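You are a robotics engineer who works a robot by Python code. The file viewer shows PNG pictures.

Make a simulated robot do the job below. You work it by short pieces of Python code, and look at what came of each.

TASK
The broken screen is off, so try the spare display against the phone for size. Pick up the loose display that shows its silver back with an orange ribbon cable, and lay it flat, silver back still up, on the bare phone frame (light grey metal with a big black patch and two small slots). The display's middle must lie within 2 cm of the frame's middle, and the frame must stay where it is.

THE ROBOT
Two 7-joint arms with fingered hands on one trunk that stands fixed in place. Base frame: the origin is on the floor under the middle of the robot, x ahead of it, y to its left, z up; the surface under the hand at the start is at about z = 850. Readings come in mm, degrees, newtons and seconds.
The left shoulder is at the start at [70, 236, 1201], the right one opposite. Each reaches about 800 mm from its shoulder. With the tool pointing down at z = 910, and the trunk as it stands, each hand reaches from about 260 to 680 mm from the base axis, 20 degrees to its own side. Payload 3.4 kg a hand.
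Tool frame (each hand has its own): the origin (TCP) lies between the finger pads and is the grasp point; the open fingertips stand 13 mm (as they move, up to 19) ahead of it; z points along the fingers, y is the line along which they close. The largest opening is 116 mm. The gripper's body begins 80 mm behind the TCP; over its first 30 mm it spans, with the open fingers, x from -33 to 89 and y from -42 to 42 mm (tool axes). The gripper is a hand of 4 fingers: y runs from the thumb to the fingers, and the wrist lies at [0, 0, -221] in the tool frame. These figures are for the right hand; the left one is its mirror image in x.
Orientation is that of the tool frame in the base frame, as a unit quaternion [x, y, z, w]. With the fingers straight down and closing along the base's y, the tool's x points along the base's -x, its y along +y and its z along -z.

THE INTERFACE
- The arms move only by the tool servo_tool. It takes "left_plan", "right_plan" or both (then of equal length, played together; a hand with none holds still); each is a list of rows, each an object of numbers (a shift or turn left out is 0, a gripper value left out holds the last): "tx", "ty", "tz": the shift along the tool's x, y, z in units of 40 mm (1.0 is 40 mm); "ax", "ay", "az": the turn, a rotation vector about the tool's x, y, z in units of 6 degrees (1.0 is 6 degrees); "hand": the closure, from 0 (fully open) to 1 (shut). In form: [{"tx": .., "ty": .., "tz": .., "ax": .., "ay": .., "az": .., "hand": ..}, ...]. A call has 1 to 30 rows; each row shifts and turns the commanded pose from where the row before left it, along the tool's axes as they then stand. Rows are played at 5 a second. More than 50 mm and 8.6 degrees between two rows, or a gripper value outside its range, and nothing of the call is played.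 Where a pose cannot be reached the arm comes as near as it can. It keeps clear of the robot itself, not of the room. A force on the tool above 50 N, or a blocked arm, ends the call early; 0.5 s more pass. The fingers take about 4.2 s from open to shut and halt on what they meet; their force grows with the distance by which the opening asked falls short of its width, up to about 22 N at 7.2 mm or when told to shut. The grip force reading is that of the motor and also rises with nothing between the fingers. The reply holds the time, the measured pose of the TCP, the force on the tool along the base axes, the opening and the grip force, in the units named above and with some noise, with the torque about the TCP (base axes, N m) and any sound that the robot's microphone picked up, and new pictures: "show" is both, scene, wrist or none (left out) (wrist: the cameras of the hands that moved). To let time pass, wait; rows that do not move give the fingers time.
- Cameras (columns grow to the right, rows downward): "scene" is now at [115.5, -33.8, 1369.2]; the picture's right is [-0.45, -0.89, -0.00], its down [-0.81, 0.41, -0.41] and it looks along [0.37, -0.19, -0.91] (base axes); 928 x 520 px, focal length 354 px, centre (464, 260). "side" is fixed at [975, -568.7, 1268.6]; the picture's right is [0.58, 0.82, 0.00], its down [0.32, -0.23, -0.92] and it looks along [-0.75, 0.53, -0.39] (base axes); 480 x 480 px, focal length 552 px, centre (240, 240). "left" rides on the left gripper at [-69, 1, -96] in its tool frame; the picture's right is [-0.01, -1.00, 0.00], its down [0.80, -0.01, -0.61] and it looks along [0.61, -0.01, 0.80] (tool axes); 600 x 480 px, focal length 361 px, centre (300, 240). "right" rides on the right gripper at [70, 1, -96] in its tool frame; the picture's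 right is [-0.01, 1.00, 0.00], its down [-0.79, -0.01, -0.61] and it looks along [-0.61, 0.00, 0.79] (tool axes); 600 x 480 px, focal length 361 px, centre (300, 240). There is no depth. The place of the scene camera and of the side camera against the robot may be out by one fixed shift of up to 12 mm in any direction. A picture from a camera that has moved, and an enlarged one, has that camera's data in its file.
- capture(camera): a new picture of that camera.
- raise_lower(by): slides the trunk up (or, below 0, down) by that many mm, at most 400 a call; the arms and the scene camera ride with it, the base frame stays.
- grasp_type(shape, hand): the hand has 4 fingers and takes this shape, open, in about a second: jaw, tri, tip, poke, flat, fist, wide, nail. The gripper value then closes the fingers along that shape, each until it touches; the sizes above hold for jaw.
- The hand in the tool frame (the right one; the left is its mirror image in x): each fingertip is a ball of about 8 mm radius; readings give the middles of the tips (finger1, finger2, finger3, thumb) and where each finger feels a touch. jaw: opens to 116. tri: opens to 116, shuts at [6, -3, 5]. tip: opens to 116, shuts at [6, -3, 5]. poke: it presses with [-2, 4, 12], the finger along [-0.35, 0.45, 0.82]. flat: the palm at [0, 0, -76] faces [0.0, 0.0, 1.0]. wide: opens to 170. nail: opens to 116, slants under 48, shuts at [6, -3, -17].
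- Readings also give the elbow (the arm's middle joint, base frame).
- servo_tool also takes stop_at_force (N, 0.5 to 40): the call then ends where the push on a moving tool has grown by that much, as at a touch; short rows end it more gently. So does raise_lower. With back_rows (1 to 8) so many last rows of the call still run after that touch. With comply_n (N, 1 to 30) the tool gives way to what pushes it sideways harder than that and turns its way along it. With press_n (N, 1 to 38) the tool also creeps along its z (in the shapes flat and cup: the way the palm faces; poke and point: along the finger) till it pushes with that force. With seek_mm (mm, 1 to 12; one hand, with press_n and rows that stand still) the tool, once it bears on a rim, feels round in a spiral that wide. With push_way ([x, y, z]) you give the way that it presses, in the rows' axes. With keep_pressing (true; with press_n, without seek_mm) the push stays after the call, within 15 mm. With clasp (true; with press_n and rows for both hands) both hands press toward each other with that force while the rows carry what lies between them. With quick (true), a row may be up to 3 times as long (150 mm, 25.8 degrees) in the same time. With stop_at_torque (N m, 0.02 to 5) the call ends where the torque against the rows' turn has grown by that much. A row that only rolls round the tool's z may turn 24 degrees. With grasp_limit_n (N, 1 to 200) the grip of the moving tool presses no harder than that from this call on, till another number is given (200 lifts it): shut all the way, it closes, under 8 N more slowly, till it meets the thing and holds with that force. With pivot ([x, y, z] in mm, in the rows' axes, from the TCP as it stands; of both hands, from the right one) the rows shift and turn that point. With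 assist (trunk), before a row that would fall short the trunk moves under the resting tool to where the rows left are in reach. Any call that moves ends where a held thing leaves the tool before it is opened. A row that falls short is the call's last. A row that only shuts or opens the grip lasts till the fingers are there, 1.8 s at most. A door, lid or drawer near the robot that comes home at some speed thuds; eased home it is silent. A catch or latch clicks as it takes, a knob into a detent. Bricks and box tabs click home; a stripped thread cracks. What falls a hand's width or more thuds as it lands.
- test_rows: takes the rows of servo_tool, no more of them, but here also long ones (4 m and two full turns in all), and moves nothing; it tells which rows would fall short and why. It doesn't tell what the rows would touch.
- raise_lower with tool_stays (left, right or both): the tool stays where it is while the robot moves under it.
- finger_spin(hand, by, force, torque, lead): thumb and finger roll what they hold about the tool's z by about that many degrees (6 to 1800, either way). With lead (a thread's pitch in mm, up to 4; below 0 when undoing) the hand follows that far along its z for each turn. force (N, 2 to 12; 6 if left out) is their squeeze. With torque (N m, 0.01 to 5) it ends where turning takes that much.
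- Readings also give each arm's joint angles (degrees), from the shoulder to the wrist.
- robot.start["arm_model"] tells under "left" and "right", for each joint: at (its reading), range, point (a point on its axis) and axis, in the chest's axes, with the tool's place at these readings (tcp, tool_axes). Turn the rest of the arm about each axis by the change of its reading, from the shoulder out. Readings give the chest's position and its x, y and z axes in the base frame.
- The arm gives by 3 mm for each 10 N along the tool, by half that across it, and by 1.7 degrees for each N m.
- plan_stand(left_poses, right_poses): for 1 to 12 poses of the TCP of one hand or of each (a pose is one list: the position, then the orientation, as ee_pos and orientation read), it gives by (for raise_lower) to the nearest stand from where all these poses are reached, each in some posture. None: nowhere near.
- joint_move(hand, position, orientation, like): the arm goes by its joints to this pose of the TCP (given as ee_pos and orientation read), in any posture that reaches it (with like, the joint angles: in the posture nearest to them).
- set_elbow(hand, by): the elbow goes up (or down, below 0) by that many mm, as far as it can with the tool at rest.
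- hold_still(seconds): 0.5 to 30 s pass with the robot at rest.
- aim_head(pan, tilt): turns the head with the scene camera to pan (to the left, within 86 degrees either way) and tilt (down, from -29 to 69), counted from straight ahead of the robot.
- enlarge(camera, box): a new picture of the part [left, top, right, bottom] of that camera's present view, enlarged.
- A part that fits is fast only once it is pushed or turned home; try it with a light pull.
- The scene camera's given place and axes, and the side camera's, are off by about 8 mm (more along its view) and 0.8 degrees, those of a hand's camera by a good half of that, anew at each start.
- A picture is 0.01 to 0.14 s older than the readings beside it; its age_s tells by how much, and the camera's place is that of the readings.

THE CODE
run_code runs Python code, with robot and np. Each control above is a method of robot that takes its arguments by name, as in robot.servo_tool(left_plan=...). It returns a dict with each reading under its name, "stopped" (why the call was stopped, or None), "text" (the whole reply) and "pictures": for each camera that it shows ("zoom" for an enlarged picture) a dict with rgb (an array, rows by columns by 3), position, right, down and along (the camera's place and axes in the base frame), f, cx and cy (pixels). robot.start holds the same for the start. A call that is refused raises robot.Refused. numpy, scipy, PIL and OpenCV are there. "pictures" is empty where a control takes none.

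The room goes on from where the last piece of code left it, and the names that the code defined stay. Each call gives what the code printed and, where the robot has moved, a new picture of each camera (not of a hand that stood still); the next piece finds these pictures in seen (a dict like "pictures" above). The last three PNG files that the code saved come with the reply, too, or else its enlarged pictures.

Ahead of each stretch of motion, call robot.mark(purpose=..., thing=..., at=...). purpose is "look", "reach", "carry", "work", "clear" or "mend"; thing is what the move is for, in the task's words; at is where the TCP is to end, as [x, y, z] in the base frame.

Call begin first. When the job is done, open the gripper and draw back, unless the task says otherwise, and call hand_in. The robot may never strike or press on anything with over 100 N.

Request:
begin()

```text
The code runs in /workdir/runs/start0.
time_s: 0.0
left_ee_pos: [570.7, 10.7, 1135.9]
left_orientation: [-0.001, 1.0, 0.0, -0.001]
left_force: [0.2, -0.2, -0.3]
left_torque: [-0.02, 0.01, -0.01]
left_width: 115.8
left_gripper_force: 0.0
left_shape: jaw
left_fingertips: [[-18.6, 66.2, 4.7], [18.9, 67.3, 5.6], [18.7, -65.5, 5.5], [-19.2, -65.7, 4.7]]
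left_joint angles: [105.2, -4.8, -83.2, 35.6, -85.5, 105.3, -48.2]
left_elbow: [331.3, 187.0, 1274.1]
right_ee_pos: [392.5, -413.9, 1097.9]
right_orientation: [0.001, 1.0, 0.0, -0.001]
right_force: [-0.4, 0.3, -0.1]
right_torque: [0.0, 0.01, 0.02]
right_width: 115.8
right_gripper_force: 0.0
right_shape: jaw
right_fingertips: [[18.5, 66.3, 4.8], [-19.3, 66.0, 4.8], [-18.9, -65.9, 4.6], [19.2, -65.5, 4.3]]
right_joint angles: [55.1, 81.4, -30.6, 108.9, -86.6, 115.0, 115.7]
right_elbow: [132.3, -500.2, 1189.6]
trunk travel left (down, up): [-708.0, 232.0]
chest position: [2.9, -2.3, 1202.0]
chest axes: [[1.0, 0.0, -0.0028], [0.0, 1.0, 0.0017], [0.0028, -0.0017, 1.0]]
head pan, tilt: [-27.0, 65.6]
at 0 s; pictures: scene, right, left, side
```

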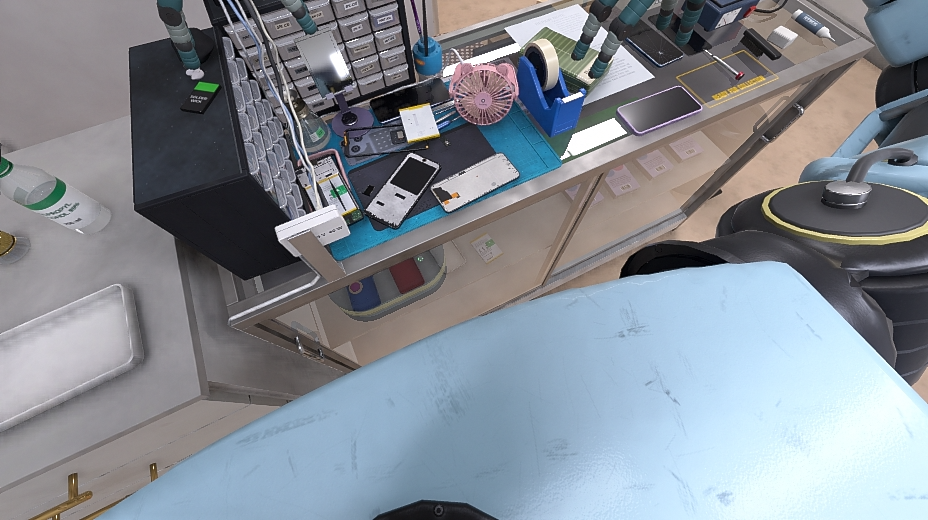

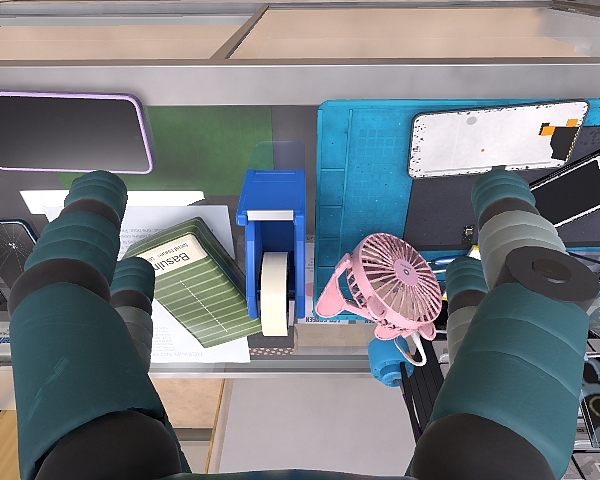

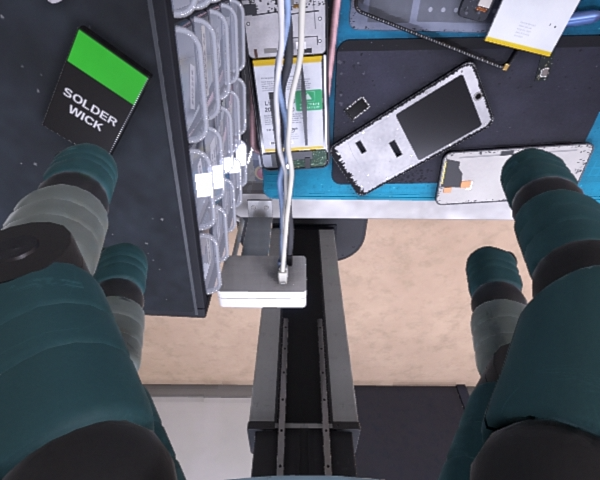

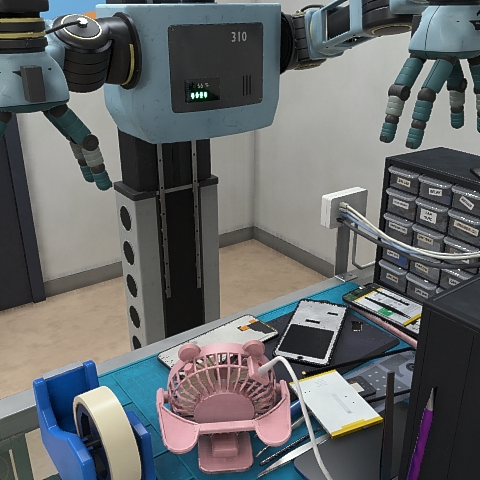

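```python
from PIL import Image
import json
print(robot.start.keys())
P0=robot.start['pictures']
for k,v in P0.items():
    print(k,{a:(np.round(b,4).tolist() if a!='rgb' else b.shape) for a,b in v.items()})
zs=robot.enlarge(camera='scene',box=[350,130,540,250])['pictures']['zoom']
zl=robot.enlarge(camera='left',box=[320,40,600,240])['pictures']['zoom']
zr=robot.enlarge(camera='right',box=[390,70,600,240])['pictures']['zoom']
for n,z in (('zs',zs),('zl',zl),('zr',zr)):
    print(n,{a:(np.round(b,4).tolist() if a!='rgb' else b.shape) for a,b in z.items()})
    Image.fromarray(z['rgb']).save(n+'.png')
```

```text
dict_keys(['stopped', 'text', 'time_s', 'left_ee_pos', 'left_orientation', 'left_force', 'left_torque', 'left_width', 'left_gripper_force', 'left_shape', 'left_fingertips', 'left_joint angles', 'left_elbow', 'right_ee_pos', 'right_orientation', 'right_force', 'right_torque', 'right_width', 'right_gripper_force', 'right_shape', 'right_fingertips', 'right_joint angles', 'right_elbow', 'trunk travel left (down, up)', 'chest position', 'chest axes', 'head pan, tilt', 'pictures', 'arm_model'])
scene {'position': [115.5, -33.8, 1369.2], 'right': [-0.4546, -0.8907, -0.0003], 'down': [-0.8123, 0.4147, -0.4101], 'along': [0.3653, -0.1862, -0.9121], 'f': 353.5, 'cx': 464.0, 'cy': 260.0, 'age_s': 0.043, 'rgb': (520, 928, 3)}
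right {'position': [323.8, -412.2, 1192.4], 'right': [0.0097, 1.0, 0.0005], 'down': [0.7952, -0.008, 0.6063], 'along': [0.6063, -0.0055, -0.7952], 'f': 361.0, 'cx': 300.0, 'cy': 240.0, 'age_s': 0.037, 'rgb': (480, 600, 3)}
left {'position': [639.3, 10.2, 1232.2], 'right': [0.0102, -1.0, -0.0019], 'down': [-0.7937, -0.0093, 0.6082], 'along': [-0.6082, -0.0047, -0.7938], 'f': 361.0, 'cx': 300.0, 'cy': 240.0, 'age_s': 0.042, 'rgb': (480, 600, 3)}
side {'position': [975.0, -568.7, 1268.6], 'right': [0.5789, 0.8154, 0.0], 'down': [0.3204, -0.2275, -0.9196], 'along': [-0.7498, 0.5323, -0.393], 'f': 551.7, 'cx': 240.0, 'cy': 240.0, 'age_s': 0.077, 'rgb': (480, 480, 3)}
zs {'position': [115.5, -33.8, 1369.2], 'right': [-0.4546, -0.8907, -0.0003], 'down': [-0.8123, 0.4147, -0.4101], 'along': [0.3653, -0.1862, -0.9121], 'f': 1531.9, 'cx': 546.3, 'cy': 563.3, 'age_s': 0.043, 'rgb': (520, 928, 3)}
zl {'position': [639.3, 10.2, 1232.2], 'right': [0.0102, -1.0, -0.0019], 'down': [-0.7937, -0.0093, 0.6082], 'along': [-0.6082, -0.0047, -0.7938], 'f': 773.6, 'cx': -42.9, 'cy': 454.3, 'age_s': 0.042, 'rgb': (480, 600, 3)}
zr {'position': [323.8, -412.2, 1192.4], 'right': [0.0097, 1.0, 0.0005], 'down': [0.7952, -0.008, 0.6063], 'along': [0.6063, -0.0055, -0.7952], 'f': 1019.4, 'cx': -247.1, 'cy': 480.0, 'age_s': 0.037, 'rgb': (480, 600, 3)}
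at 0 s; pictures: zs.png, zl.png, zr.png
```

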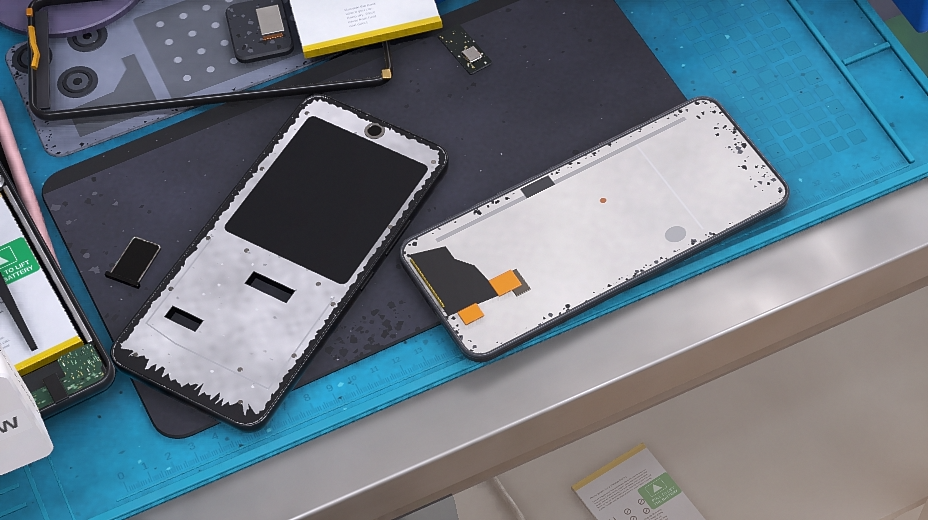

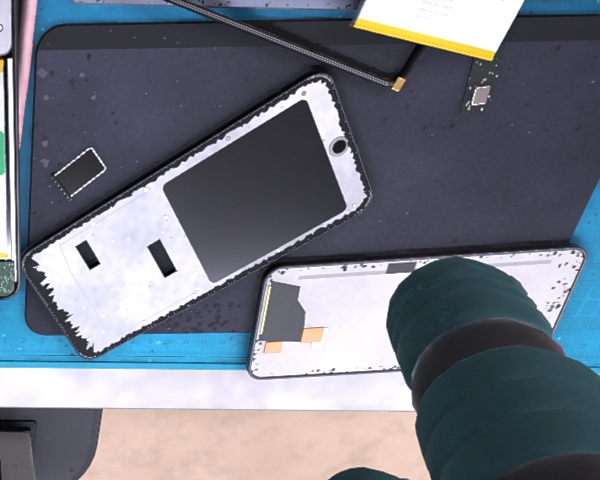

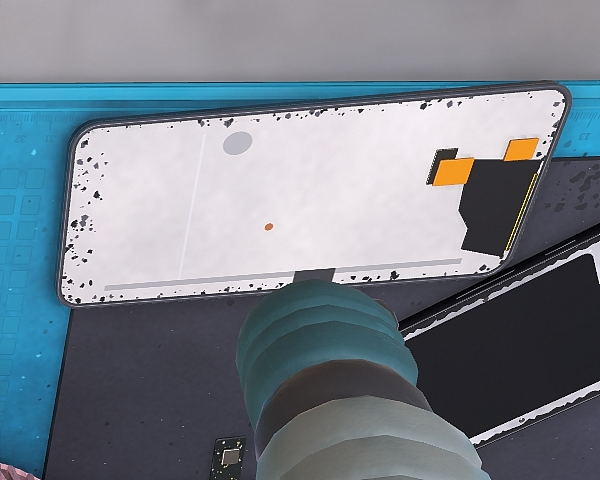

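```python
def ray(p,u,v):
    d=np.array(p['along'])+np.array(p['right'])*(u-p['cx'])/p['f']+np.array(p['down'])*(v-p['cy'])/p['f']
    return np.array(p['position'],float),d/np.linalg.norm(d)
def onz(p,u,v,z):
    o,d=ray(p,u,v); return o+d*(z-o[2])/d[2]
def tri(obs):
    A=np.zeros((3,3));b=np.zeros(3)
    for p,u,v in obs:
        o,d=ray(p,u,v);M=np.eye(3)-np.outer(d,d);A+=M;b+=M@o
    x=np.linalg.solve(A,b)
    res=[np.linalg.norm(np.cross(x-ray(p,u,v)[0],ray(p,u,v)[1])) for p,u,v in obs]
    return np.round(x,1),np.round(res,1)
def proj(p,X):
    d=np.array(X,float)-np.array(p['position']);z=d@np.array(p['along'])
    return np.array([p['cx']+p['f']*(d@np.array(p['right']))/z,p['cy']+p['f']*(d@np.array(p['down']))/z])
print('orange small',tri([(zs,470.5,313.5),(zl,273,347),(zr,521,149)]), tri([(zl,273,347),(zr,521,149)]))
print('orange big',tri([(zs,505.5,282.5),(zl,313,334),(zr,453,171)]), tri([(zl,313,334),(zr,453,171)]))
print('dot',tri([(zs,603,200.5),(zr,269,227)]))
print('chip',tri([(zs,472,54),(zl,481,95),(zr,231,457)]),tri([(zl,481,95),(zr,231,457)]))
print('frame cam',tri([(zs,374,130),(zl,338.5,147)]))
print('slot1',tri([(zs,270,287),(zl,162,258)]))
print('slot2',tri([(zs,183,319),(zl,88,255)]))
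zd=robot.enlarge(camera='side',box=[150,260,390,400])['pictures']['zoom']
Image.fromarray(zd['rgb']).resize((960,960),Image.LANCZOS).save('zd.png')
zd2=robot.enlarge(camera='side',box=[230,280,360,380])['pictures']['zoom']
Image.fromarray(zd2['rgb']).resize((960,960),Image.LANCZOS).save('zd2.png')
zs2=robot.enlarge(camera='scene',box=[250,20,610,290])['pictures']['zoom']
Image.fromarray(zs2['rgb']).save('zs2.png')
for n,z in (('zd',zd),('zd2',zd2),('zs2',zs2)):
    print(n,{a:(np.round(b,4).tolist() if a!='rgb' else b.shape) for a,b in z.items()})
print(robot.start['arm_model'])
```

```text
orange small (array([ 434.5, -162.1,  861.8]), array([5.9, 3. , 7.4])) (array([ 437.5, -163. ,  866.9]), array([4., 4.]))
orange big (array([ 442. , -181.3,  861.3]), array([6.3, 2.7, 7.2])) (array([ 445. , -182.2,  866.6]), array([3.5, 3.5]))
dot (array([ 465.6, -234.7,  853. ]), array([6.4, 6.4]))
chip (array([ 559.3, -222.8,  858. ]), array([8.3, 2. , 7.8])) (array([ 561.8, -222.9,  864.5]), array([2.6, 2.6]))
frame cam (array([ 534.2, -167.4,  854.7]), array([2.2, 2.2]))
slot1 (array([479.1, -95.5, 856.1]), array([0.2, 0.2]))
slot2 (array([480.4, -58.1, 856.4]), array([0.6, 0.6]))
zd {'position': [975.0, -568.7, 1268.6], 'right': [0.5789, 0.8154, 0.0], 'down': [0.3204, -0.2275, -0.9196], 'along': [-0.7498, 0.5323, -0.393], 'f': 1103.4, 'cx': 180.0, 'cy': 60.0, 'age_s': 0.077, 'rgb': (480, 480, 3)}
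zd2 {'position': [975.0, -568.7, 1268.6], 'right': [0.5789, 0.8154, 0.0], 'down': [0.3204, -0.2275, -0.9196], 'along': [-0.7498, 0.5323, -0.393], 'f': 2037.1, 'cx': 36.9, 'cy': -92.3, 'age_s': 0.077, 'rgb': (480, 480, 3)}
zs2 {'position': [115.5, -33.8, 1369.2], 'right': [-0.4546, -0.8907, -0.0003], 'down': [-0.8123, 0.4147, -0.4101], 'along': [0.3653, -0.1862, -0.9121], 'f': 680.8, 'cx': 529.5, 'cy': 462.2, 'age_s': 0.043, 'rgb': (520, 928, 3)}
{'left': {'at': [105.18, -4.76, -83.24, 35.57, -85.46, 105.32, -48.16], 'range': [[-66.0, 170.0], [-23.0, 147.0], [-147.0, 147.0], [2.0, 144.0], [-164.0, 164.0], [-115.0, 115.0], [-172.0, 172.0]], 'point': [[66.7, 171.2, 0.0], [66.7, 238.1, -0.1], [145.5, 231.4, 21.5], [326.3, 187.2, 74.7], [414.6, 146.5, 103.0], [562.7, 13.8, 158.5], [562.9, 13.7, 103.5]], 'axis': [[0.0, -1.0, 0.0017], [-0.2646, 0.0016, 0.9644], [-0.961, 0.0825, -0.2638], [0.2533, -0.1189, -0.96], [-0.7174, 0.6427, -0.2689], [0.667, 0.7451, 0.0012], [-0.0044, 0.0023, 1.0]], 'slides': [False, False, False, False, False, False, False], 'tcp': [563.7, 13.3, -62.9], 'tool_axes': [[-1.0, -0.0001, -0.0044], [-0.0001, 1.0, -0.0023], [0.0044, -0.0023, -1.0]]}, 'right': {'at': [55.13, 81.41, -30.55, 108.95, -86.59, 115.04, 115.67], 'range': [[-66.0, 170.0], [-23.0, 147.0], [-147.0, 147.0], [2.0, 144.0], [-164.0, 164.0], [-115.0, 115.0], [-172.0, 172.0]], 'point': [[66.7, -167.1, 0.6], [66.7, -234.0, 0.7], [76.7, -315.2, -6.2], [126.1, -502.3, -10.0], [217.0, -490.2, 33.0], [385.1, -409.0, 120.9], [385.4, -409.1, 65.9]], 'axis': [[0.0, -1.0, 0.0017], [-0.5694, -0.0014, -0.8221], [0.1228, -0.9889, -0.0834], [-0.4106, -0.1271, 0.9029], [0.8147, 0.3936, 0.4259], [-0.4332, 0.9013, -0.0043], [0.0045, -0.0026, -1.0]], 'slides': [False, False, False, False, False, False, False],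 'tcp': [386.2, -409.5, -100.5], 'tool_axes': [[-1.0, 0.0, -0.0045], [0.0, 1.0, -0.0026], [0.0045, -0.0026, -1.0]]}}
at 0 s; pictures: zd.png, zd2.png, zs2.png
```

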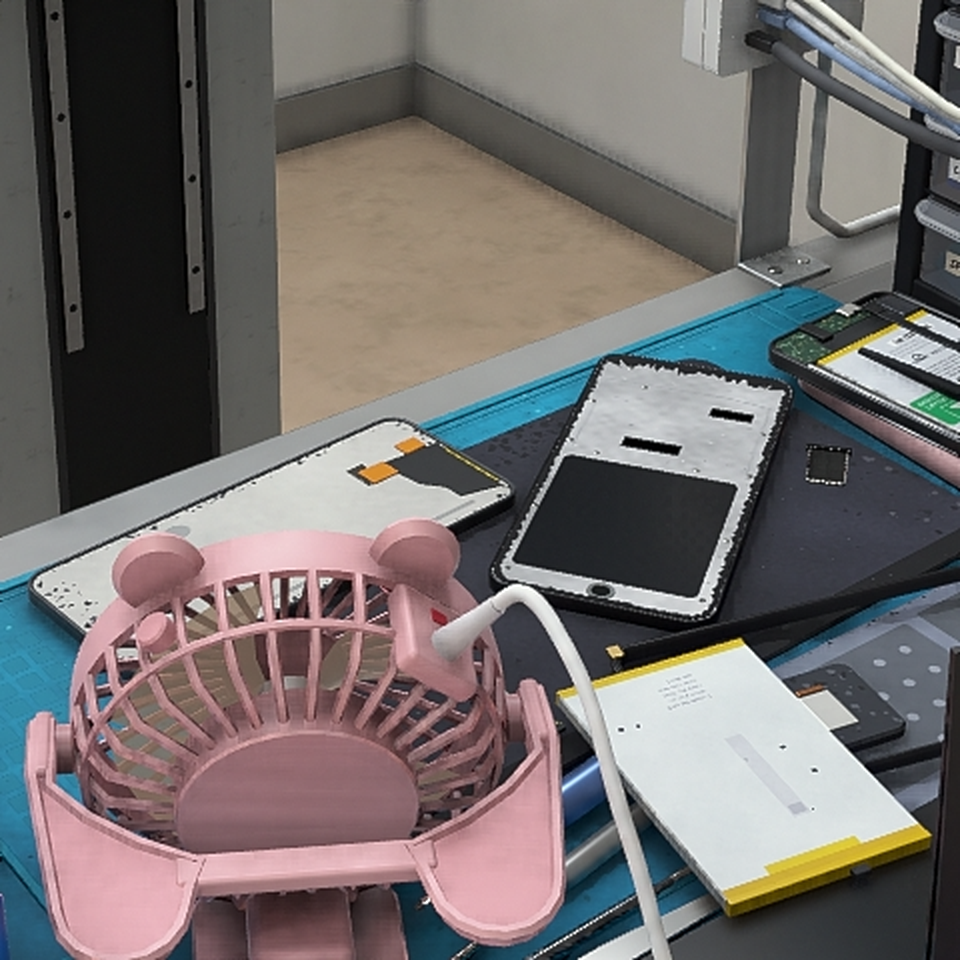

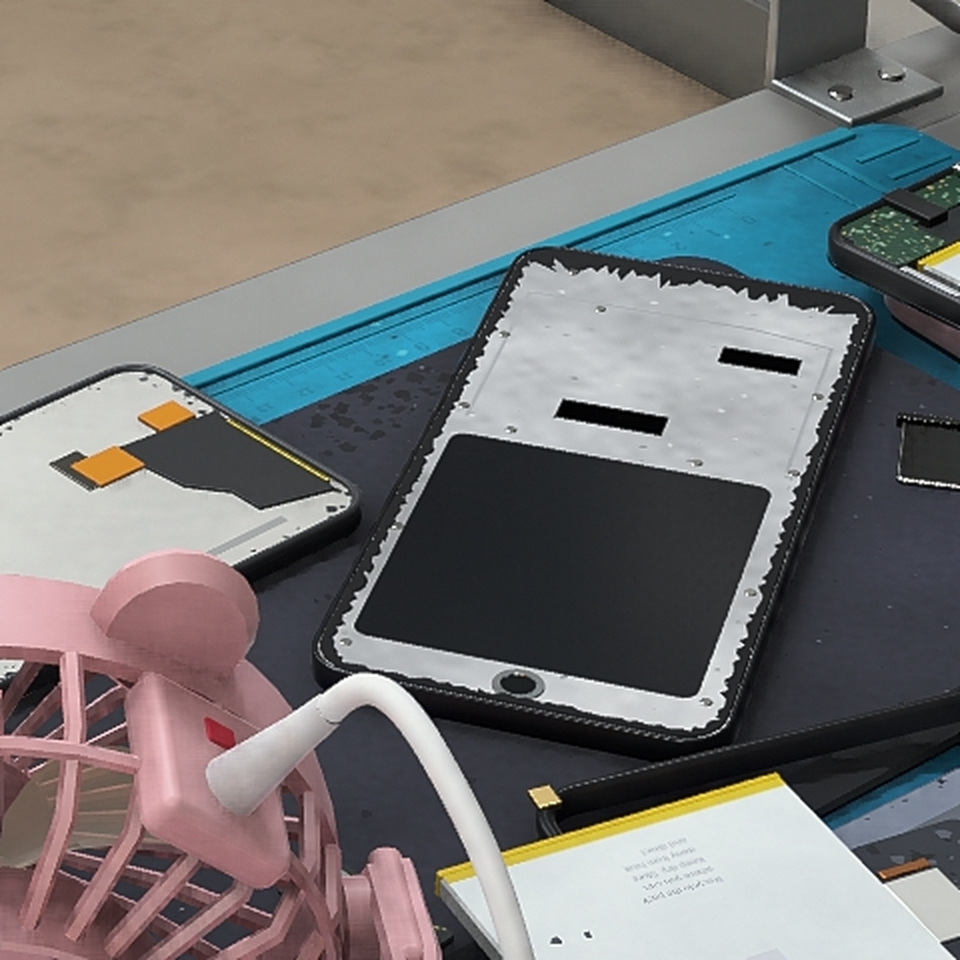

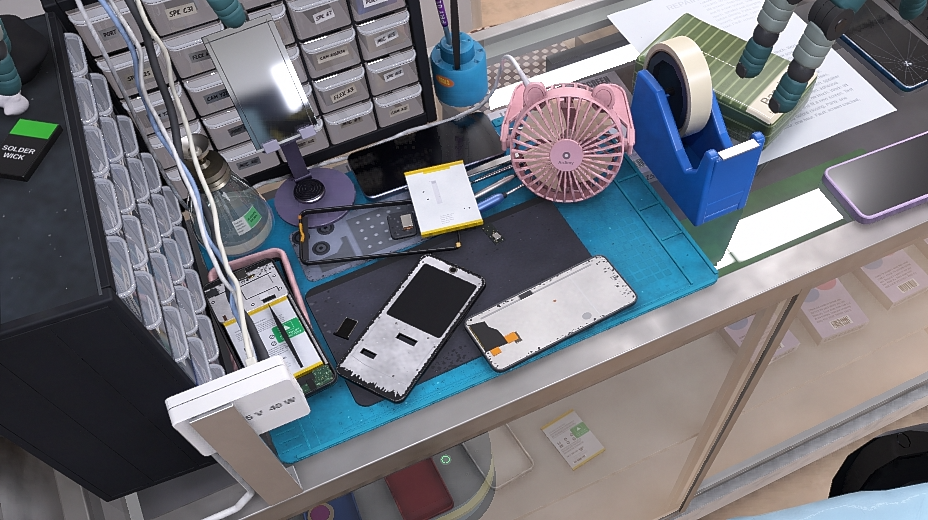

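```python
from scipy.optimize import least_squares
from scipy.spatial.transform import Rotation as Rot
import cv2
obs={
'os':[('scene',zs,470.5,313.5),('left',zl,273,347),('right',zr,521,149),('side',zd2,83,208)],
'ob':[('scene',zs,505.5,282.5),('left',zl,313,334),('right',zr,453,171),('side',zd2,53.5,233)],
'dot':[('scene',zs,603,200.5),('right',zr,269,227)],
'gc':[('scene',zs,675,234),('right',zr,237,143),('side',zd,87,265.5)],
'chip':[('scene',zs,472,54),('left',zl,481,95),('right',zr,231,457)],
'fc':[('scene',zs,374,130),('left',zl,338.5,147),('side',zd2,259.5,341.5)],
's1':[('scene',zs,270,287),('left',zl,162,258),('side',zd2,305.5,208.5)],
's2':[('scene',zs,183,319),('left',zl,88,255),('side',zd2,380,180.5)],
'gold':[('scene',zs,386,74),('left',zl,399,84),('side',zd2,272,398.5)],
'sim':[('scene',zs,135,260),('left',zl,80,172),('side',zd,414,232.5)],
}
cams=['scene','side','left','right']
sig={'scene':(7,0.6),'side':(7,0.6),'left':(2.7,0.3),'right':(2.7,0.3)}
def corr(p,c):
    q=dict(p);R=Rot.from_rotvec(np.radians(c[3:])).as_matrix()
    q['position']=np.array(p['position'])+c[:3]
    for k in('right','down','along'):q[k]=R@np.array(p[k])
    return q
names=list(obs)
x0=np.concatenate([np.zeros(24)]+[tri([o[1:] for o in obs[n]])[0] for n in names])
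def res(x):
    r=[]
    C={c:x[6*i:6*i+6] for i,c in enumerate(cams)}
    for c in cams: r+=list(C[c][:3]/sig[c][0])+list(C[c][3:]/sig[c][1])
    for j,n in enumerate(names):
        X=x[24+3*j:27+3*j]
        for c,p,u,v in obs[n]: r+=list((proj(corr(p,C[c]),X)-[u,v])/1.0)
    return np.array(r)
s=least_squares(res,x0);C={c:s.x[6*i:6*i+6] for i,c in enumerate(cams)}
for c in cams:print(c,np.round(C[c],2))
for j,n in enumerate(names):print(n,np.round(s.x[24+3*j:27+3*j],1))
print(np.round(np.abs(s.fun[24:]).max(),2))
cov=np.linalg.inv(s.jac.T@s.jac);print(np.sqrt(np.diag(cov))[24:27])
def topview(p,z,xr,yr,sc=3):
    xs=np.arange(xr[1],xr[0],-1/sc);ys=np.arange(yr[1],yr[0],-1/sc)
    X,Y=np.meshgrid(xs,ys,indexing='ij')
    D=np.stack([X,Y,np.full_like(X,z)],-1)-np.array(p['position'])
    zz=D@np.array(p['along'])
    u=p['cx']+p['f']*(D@np.array(p['right']))/zz;v=p['cy']+p['f']*(D@np.array(p['down']))/zz
    im=cv2.remap(p['rgb'],(u-.5).astype(np.float32),(v-.5).astype(np.float32),cv2.INTER_CUBIC).copy()
    for x in range(int(np.ceil(xr[0]/20)*20),xr[1],20):
        r=int((xr[1]-x)*sc);cv2.line(im,(0,r),(8,r),(255,255,0),1);cv2.putText(im,str(x),(10,r+4),0,0.4,(255,255,0),1)
    for y in range(int(np.ceil(yr[0]/20)*20),yr[1],20):
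        c=int((yr[1]-y)*sc);cv2.line(im,(c,0),(c,8),(255,255,0),1);cv2.putText(im,str(y),(c-15,20),0,0.35,(255,255,0),1)
    return im
Image.fromarray(topview(corr(zs,C['scene']),860,(380,620),(-350,0))).save('top_s.png')
```

```text
scene [-4.67  0.83 15.54 -0.08 -0.6   0.38]
side [-7.24  9.12 -2.63  0.12  0.1  -0.11]
left [ 2.96 -1.3  -3.21  0.03 -0.34  0.11]
right [-1.19 -0.18  1.29  0.06  0.11 -0.02]
os [ 440.4 -161.9  863.3]
ob [ 447.8 -181.1  863.1]
dot [ 466.8 -236.2  862.8]
gc [ 437.8 -255.1  862.7]
chip [ 565.5 -221.8  861.4]
fc [ 543.7 -164.9  863.8]
s1 [489.1 -94.1 863.3]
s2 [490.5 -56.8 863.4]
gold [ 570.1 -182.6  863.9]
sim [529.6 -49.3 859.8]
0.66
[2.24251625 2.27982716 3.38007565]
at 0 s; pictures: top_s.png
```

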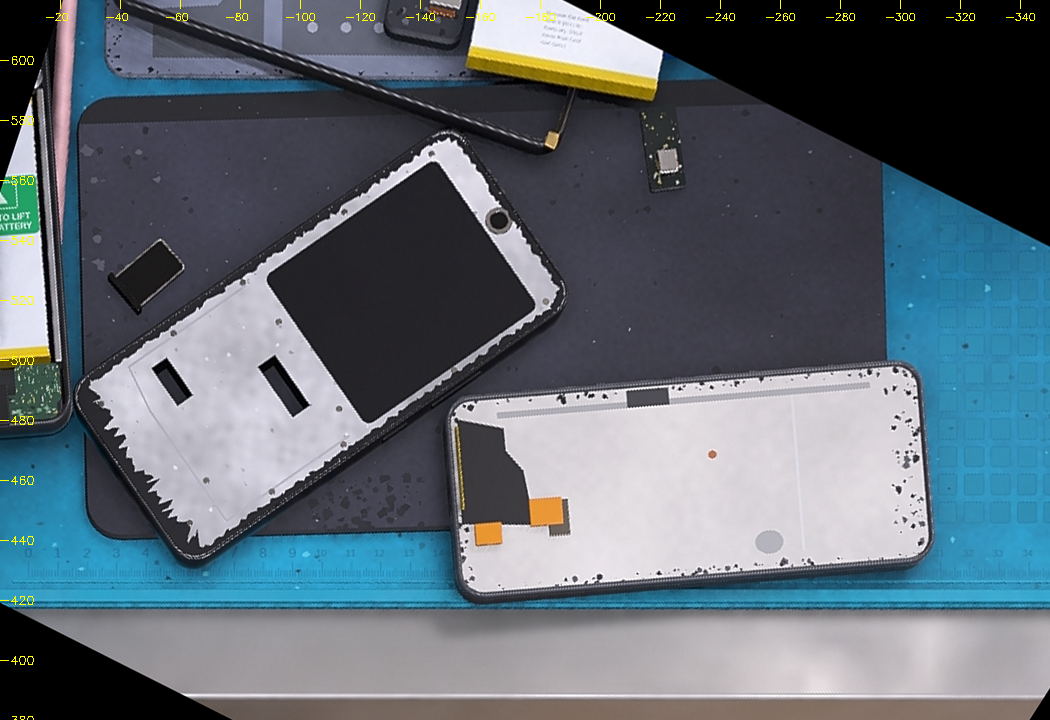

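```python
Image.fromarray(topview(corr(zs,C['scene']),863.2,(400,600),(-330,-10),sc=4)).save('top_s.png')
S={c:corr(P0[c],C[c]) for c in cams}
zs2c=corr(zs2,C['scene']);zdc=corr(zd,C['side'])
print('fan hub',tri([(zs2c,566,155),(S['right'],405,270)]))
print('fan ear L',tri([(zs2c,531,93),(zdc,207,276)]))
print('fan ear R',tri([(zs2c,607,94),(zdc,78,284)]))
print('charger top corner right far',tri([(zs2c,284,355),(S['left'],306,292),(S['side'],332,196)]))
print('tape cutter',tri([(zs2c,738,149),(S['right'],270,215)]))
zw=robot.enlarge(camera='side',box=[0,0,220,220])['pictures']['zoom']
Image.fromarray(zw['rgb']).resize((800,800),Image.LANCZOS).save('zw.png')
ze=robot.enlarge(camera='scene',box=[425,145,530,220])['pictures']['zoom']
Image.fromarray(ze['rgb']).save('ze.png')
```

```text
fan hub (array([ 577.2, -305.1,  914.9]), array([1.9, 1.9]))
fan ear L (array([ 612.8, -287.4,  964. ]), array([2.4, 2.4]))
fan ear R (array([ 581.8, -344.8,  964.6]), array([1.2, 1.2]))
charger top corner right far (array([ 413.7,    1.4, 1004.9]), array([2.2, 1.4, 2.5]))
tape cutter (array([ 493.8, -439.2,  934.5]), array([1.2, 1.2]))
at 0 s; pictures: top_s.png, zw.png, ze.png
```

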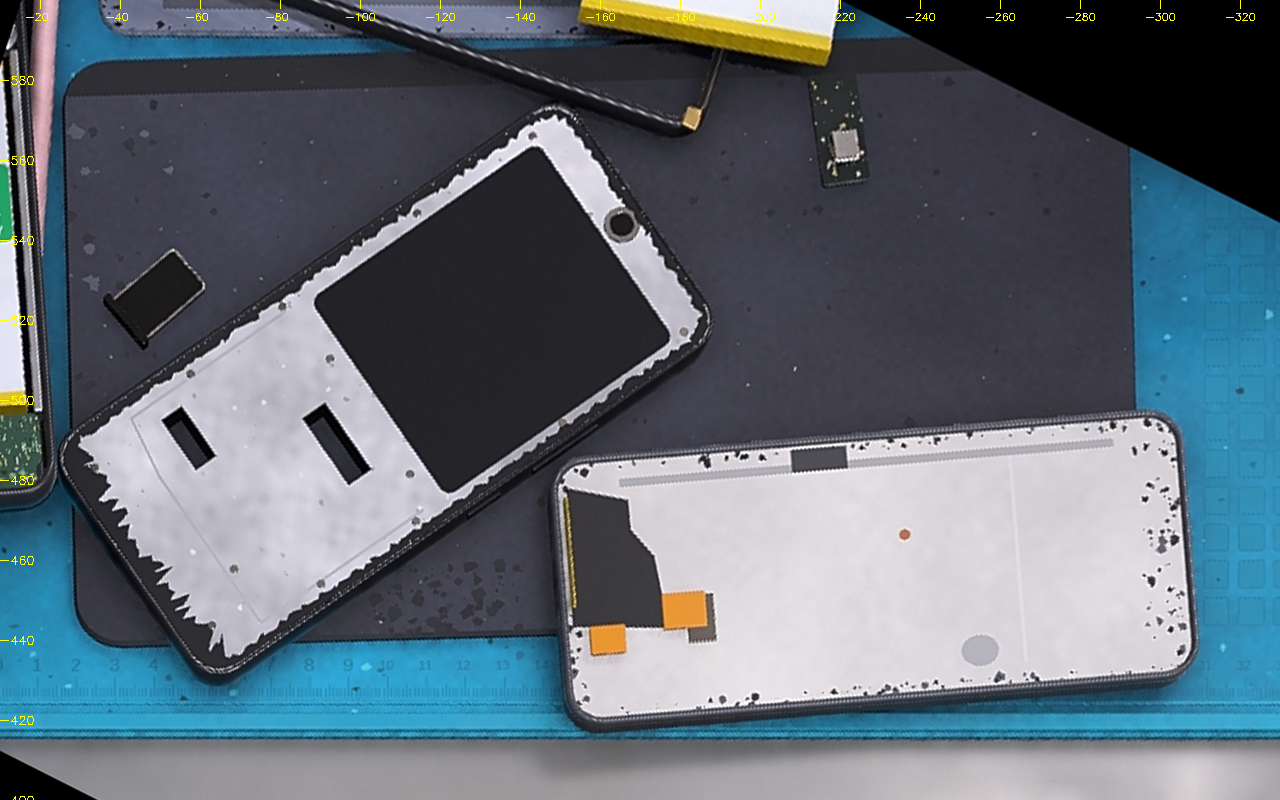

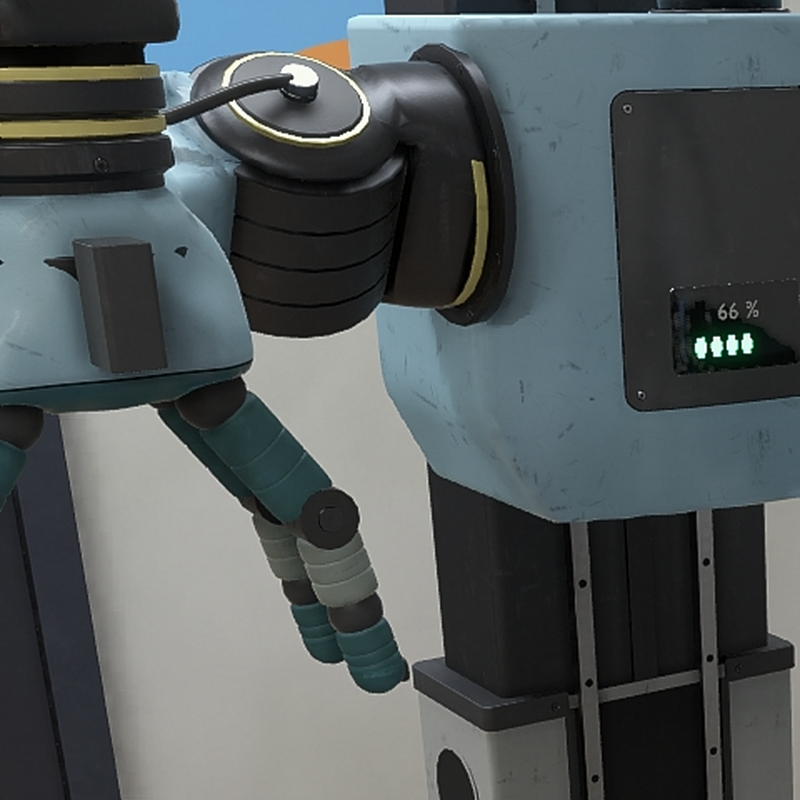

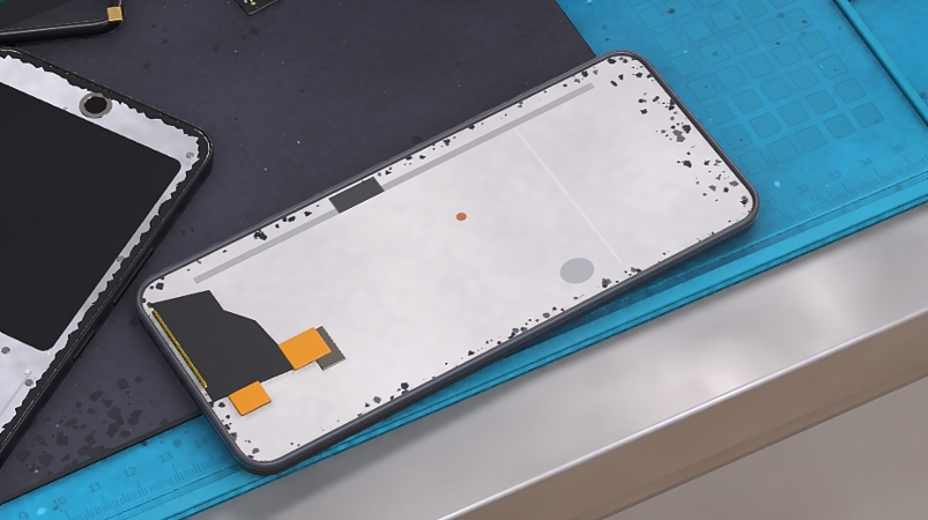

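```python
R0=np.diag([-1.,1,-1])
def Ryaw(a): return Rot.from_euler('z',a,degrees=True).as_matrix()@R0
def pose(r,h='right'): return np.array(r[h+'_ee_pos'],float),Rot.from_quat(r[h+'_orientation']).as_matrix()
def rows_from(p,R,poses,hands=None):
    out=[]
    for i,(q,Q) in enumerate(poses):
        t=R.T@(np.array(q)-p)/40;a=np.degrees(Rot.from_matrix(R.T@Q).as_rotvec())/6
        d=dict(tx=t[0],ty=t[1],tz=t[2],ax=a[0],ay=a[1],az=a[2]);d={k:float(v) for k,v in d.items()}
        if hands is not None and hands[i] is not None:d['hand']=float(hands[i])
        out.append(d);p=np.array(q,float);R=Q
    return out
def show(r,h='right'):
    print('stopped',r['stopped']);print(r['text'])
p,R=pose(robot.start)
way=[([458.4,-229,920],Ryaw(94.75)),([458.4,-229,868],Ryaw(94.75)),([458.4,-229,895],Ryaw(94.75)),([503,-107,900],Ryaw(124.7)),([503,-107,873],Ryaw(124.7)),([503,-107,910],Ryaw(124.7)),([420,-260,1020],Ryaw(110))]
t=robot.test_rows(right_plan=rows_from(p,R,way));print(t['text'])
print('stand base',onz(zs2c,313,200,862))
for z in (930,960,990): print('stand lip',onz(zs2c,292,142,z))
# wrist size
o,d=ray(corr(zw,C['side']),165*.6,150*.6)
ax=np.array([392.5,-413.9]);dd=d[:2]/np.linalg.norm(d[:2]);v=ax-o[:2];print('wrist radius',abs(dd[0]*v[1]-dd[1]*v[0]))
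for z in (920,940,960,1000):
    t=robot.test_rows(right_plan=rows_from(p,R,way[:4]+[([503,-107,z],Ryaw(124.7))]));print(z,t['text'])
zw2=robot.enlarge(camera='side',box=[280,0,480,200])['pictures']['zoom']
Image.fromarray(zw2['rgb']).resize((800,800),Image.LANCZOS).save('zw2.png')
```

```text
every row is in reach
right fingertips at the last pose, as now bent (base frame): [[363.0, -299.0, 1015.0], [350.0, -263.0, 1015.0], [474.0, -218.0, 1015.0], [487.0, -253.0, 1015.0]]
stand base [693.59095983 -73.77466286 862.        ]
stand lip [696.51461865 -74.90292377 930.        ]
stand lip [657.8757731  -72.13626534 960.        ]
stand lip [619.23692756 -69.3696069  990.        ]
wrist radius 29.93550560278115
920 every row is in reach
right fingertips at the last pose, as now bent (base frame): [[458.0, -158.0, 915.0], [436.0, -127.0, 915.0], [545.0, -52.0, 915.0], [566.0, -83.0, 915.0]]
940 every row is in reach
right fingertips at the last pose, as now bent (base frame): [[458.0, -158.0, 935.0], [436.0, -127.0, 935.0], [544.0, -52.0, 935.0], [566.0, -83.0, 935.0]]
960 every row is in reach
right fingertips at the last pose, as now bent (base frame): [[458.0, -158.0, 955.0], [436.0, -127.0, 955.0], [544.0, -52.0, 955.0], [566.0, -83.0, 955.0]]
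1000 every row is in reach
right fingertips at the last pose, as now bent (base frame): [[458.0, -158.0, 995.0], [436.0, -127.0, 995.0], [544.0, -52.0, 995.0], [566.0, -83.0, 995.0]]
at 0 s; pictures: scene, side, zw2.png
```

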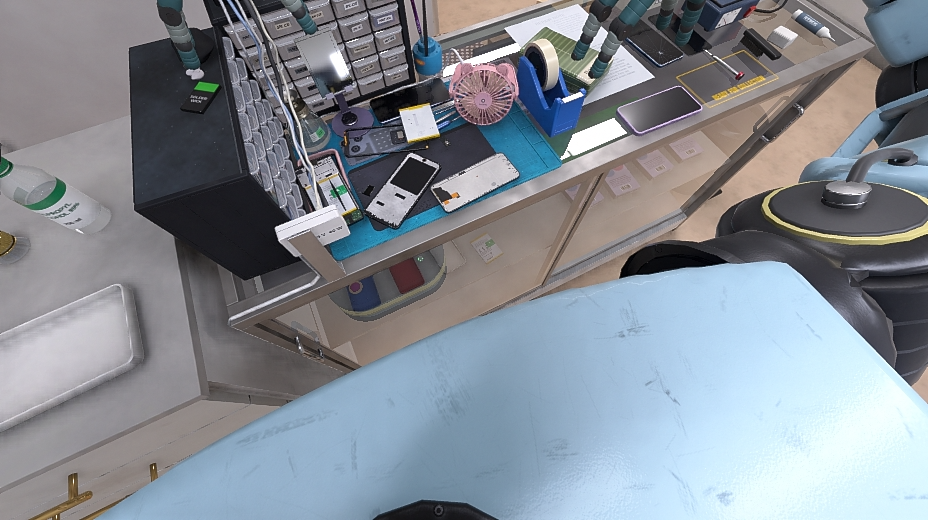

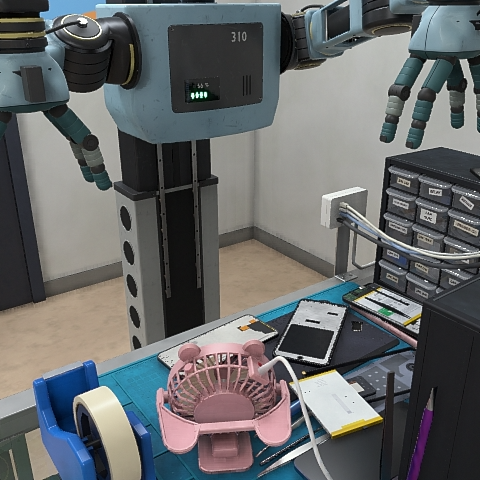

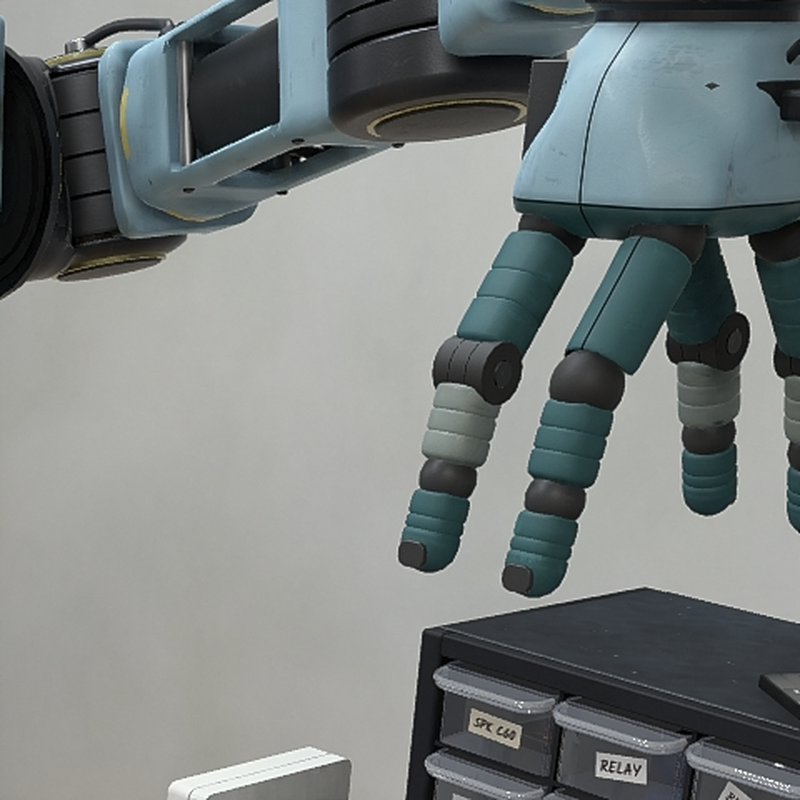

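```python
def sm(s): return s*s*(3-2*s)
p,R=pose(robot.start)
G=np.array([458.4,-229,908.]);N=19
poses=[];hs=[]
for i in range(1,N+1):
    s=i/N
    a=sm(min(1,s/0.9));b=sm(s)
    q=np.array([*(p[:2]+(G[:2]-p[:2])*a),p[2]+(G[2]-p[2])*b])
    poses.append((q,Ryaw(94.75*sm(min(1,s/0.93)))));hs.append(0.26*min(1,s/0.8))
rows=rows_from(p,R,poses,hs)
print(max(abs(r['az']) for r in rows)*6)
robot.mark(purpose='reach',thing='loose display with the silver back',at=G.tolist())
r=robot.servo_tool(right_plan=rows,show='both');show(r)
```

```text
8.023142692889277
stopped None
time_s: 4.8
left_ee_pos: [570.5, 10.6, 1135.9]
left_orientation: [-0.001, 1.0, 0.0, -0.001]
left_force: [0.9, -0.5, -0.1]
left_torque: [0.0, 0.0, -0.01]
left_width: 115.8
left_gripper_force: 0.0
left_shape: jaw
left_fingertips: [[-18.6, 66.2, 4.7], [18.9, 67.3, 5.6], [18.7, -65.5, 5.5], [-19.2, -65.7, 4.7]]
left_joint angles: [105.2, -4.9, -83.3, 35.5, -85.4, 105.4, -48.1]
left_elbow: [328.6, 184.6, 1275.3]
right_ee_pos: [456.0, -227.3, 908.5]
right_orientation: [0.735, -0.678, -0.001, -0.001]
right_force: [-0.4, -0.3, -1.0]
right_torque: [0.01, 0.03, 0.0]
right_width: 86.1
right_gripper_force: 0.0
right_shape: jaw
right_fingertips: [[18.6, 51.2, 5.0], [-18.5, 51.5, 5.3], [-18.4, -51.8, 3.8], [19.2, -51.0, 5.6]]
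right_joint angles: [51.2, 50.4, -55.6, 107.2, -112.1, 99.0, 43.1]
right_elbow: [233.4, -433.3, 1094.9]
right joints allow a turn about the tool's z of: [140.0, -210.0]
trunk travel left (down, up): [-708.0, 232.0]
chest position: [3.6, -2.5, 1201.6]
chest axes: [[1.0, 0.0, -0.0032], [0.0, 1.0, 0.0011], [0.0032, -0.0011, 1.0]]
head pan, tilt: [-27.0, 65.6]
at 5 s; pictures: scene, right, side
```

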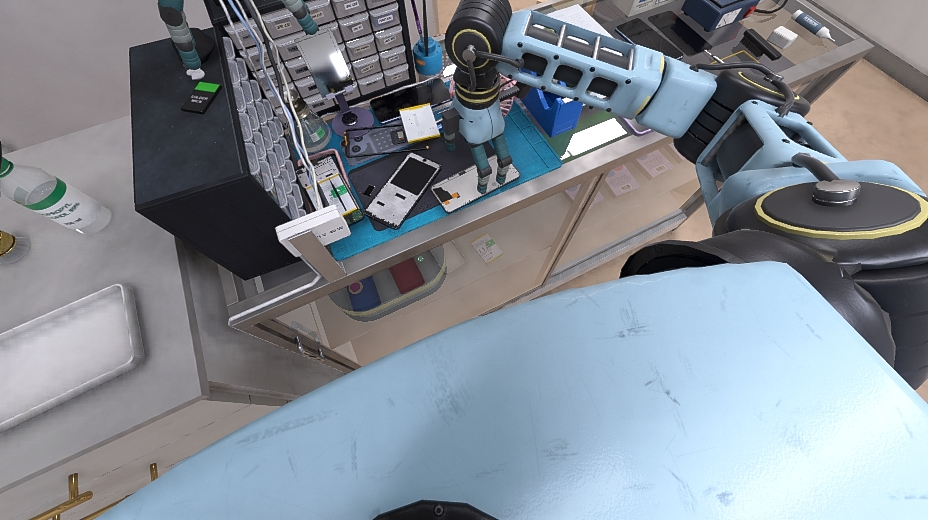

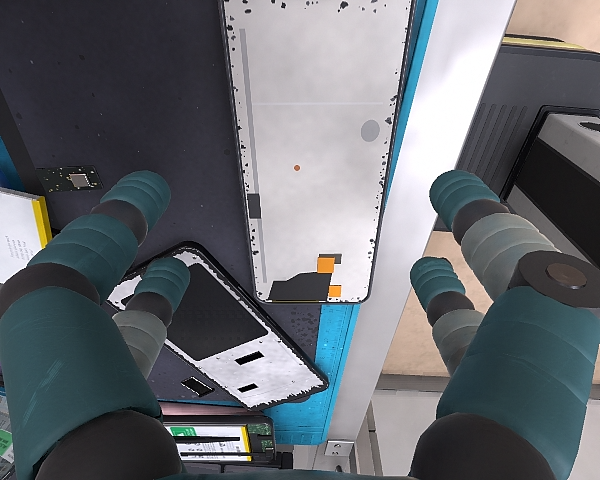

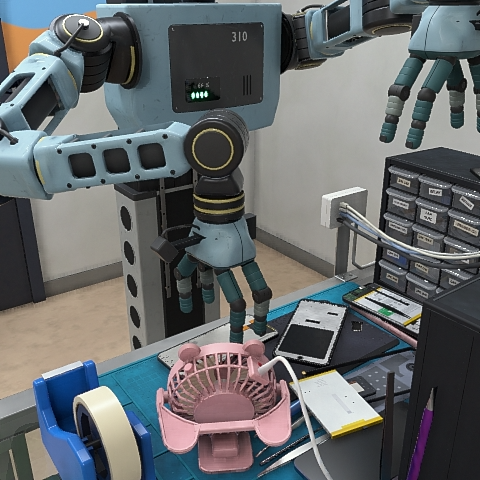

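```python
r1=r
h1=robot.enlarge(camera='right',box=[200,110,450,310])['pictures']['zoom']
h2=robot.enlarge(camera='right',box=[100,230,350,430])['pictures']['zoom']
h0=seen['right']
for n,z in (('h1',h1),('h2',h2)):
    print(n,{a:(np.round(b,4).tolist() if a!='rgb' else b.shape) for a,b in z.items()})
    Image.fromarray(z['rgb']).resize((1200,960),Image.LANCZOS).save(n+'.png')
Image.fromarray(topview(h0,862,(400,600),(-330,-10),sc=4)).save('top_h.png')
```

```text
h1 {'position': [462.0, -296.8, 1002.9], 'right': [-0.9976, -0.0696, -0.0004], 'down': [-0.0554, 0.7913, 0.6089], 'along': [-0.0421, 0.6073, -0.7932], 'f': 866.5, 'cx': 240.0, 'cy': 312.0, 'age_s': 0.027, 'rgb': (480, 600, 3)}
h2 {'position': [462.0, -296.8, 1002.9], 'right': [-0.9976, -0.0696, -0.0004], 'down': [-0.0554, 0.7913, 0.6089], 'along': [-0.0421, 0.6073, -0.7932], 'f': 866.5, 'cx': 480.0, 'cy': 24.0, 'age_s': 0.027, 'rgb': (480, 600, 3)}
at 5 s; pictures: h1.png, h2.png, top_h.png
```

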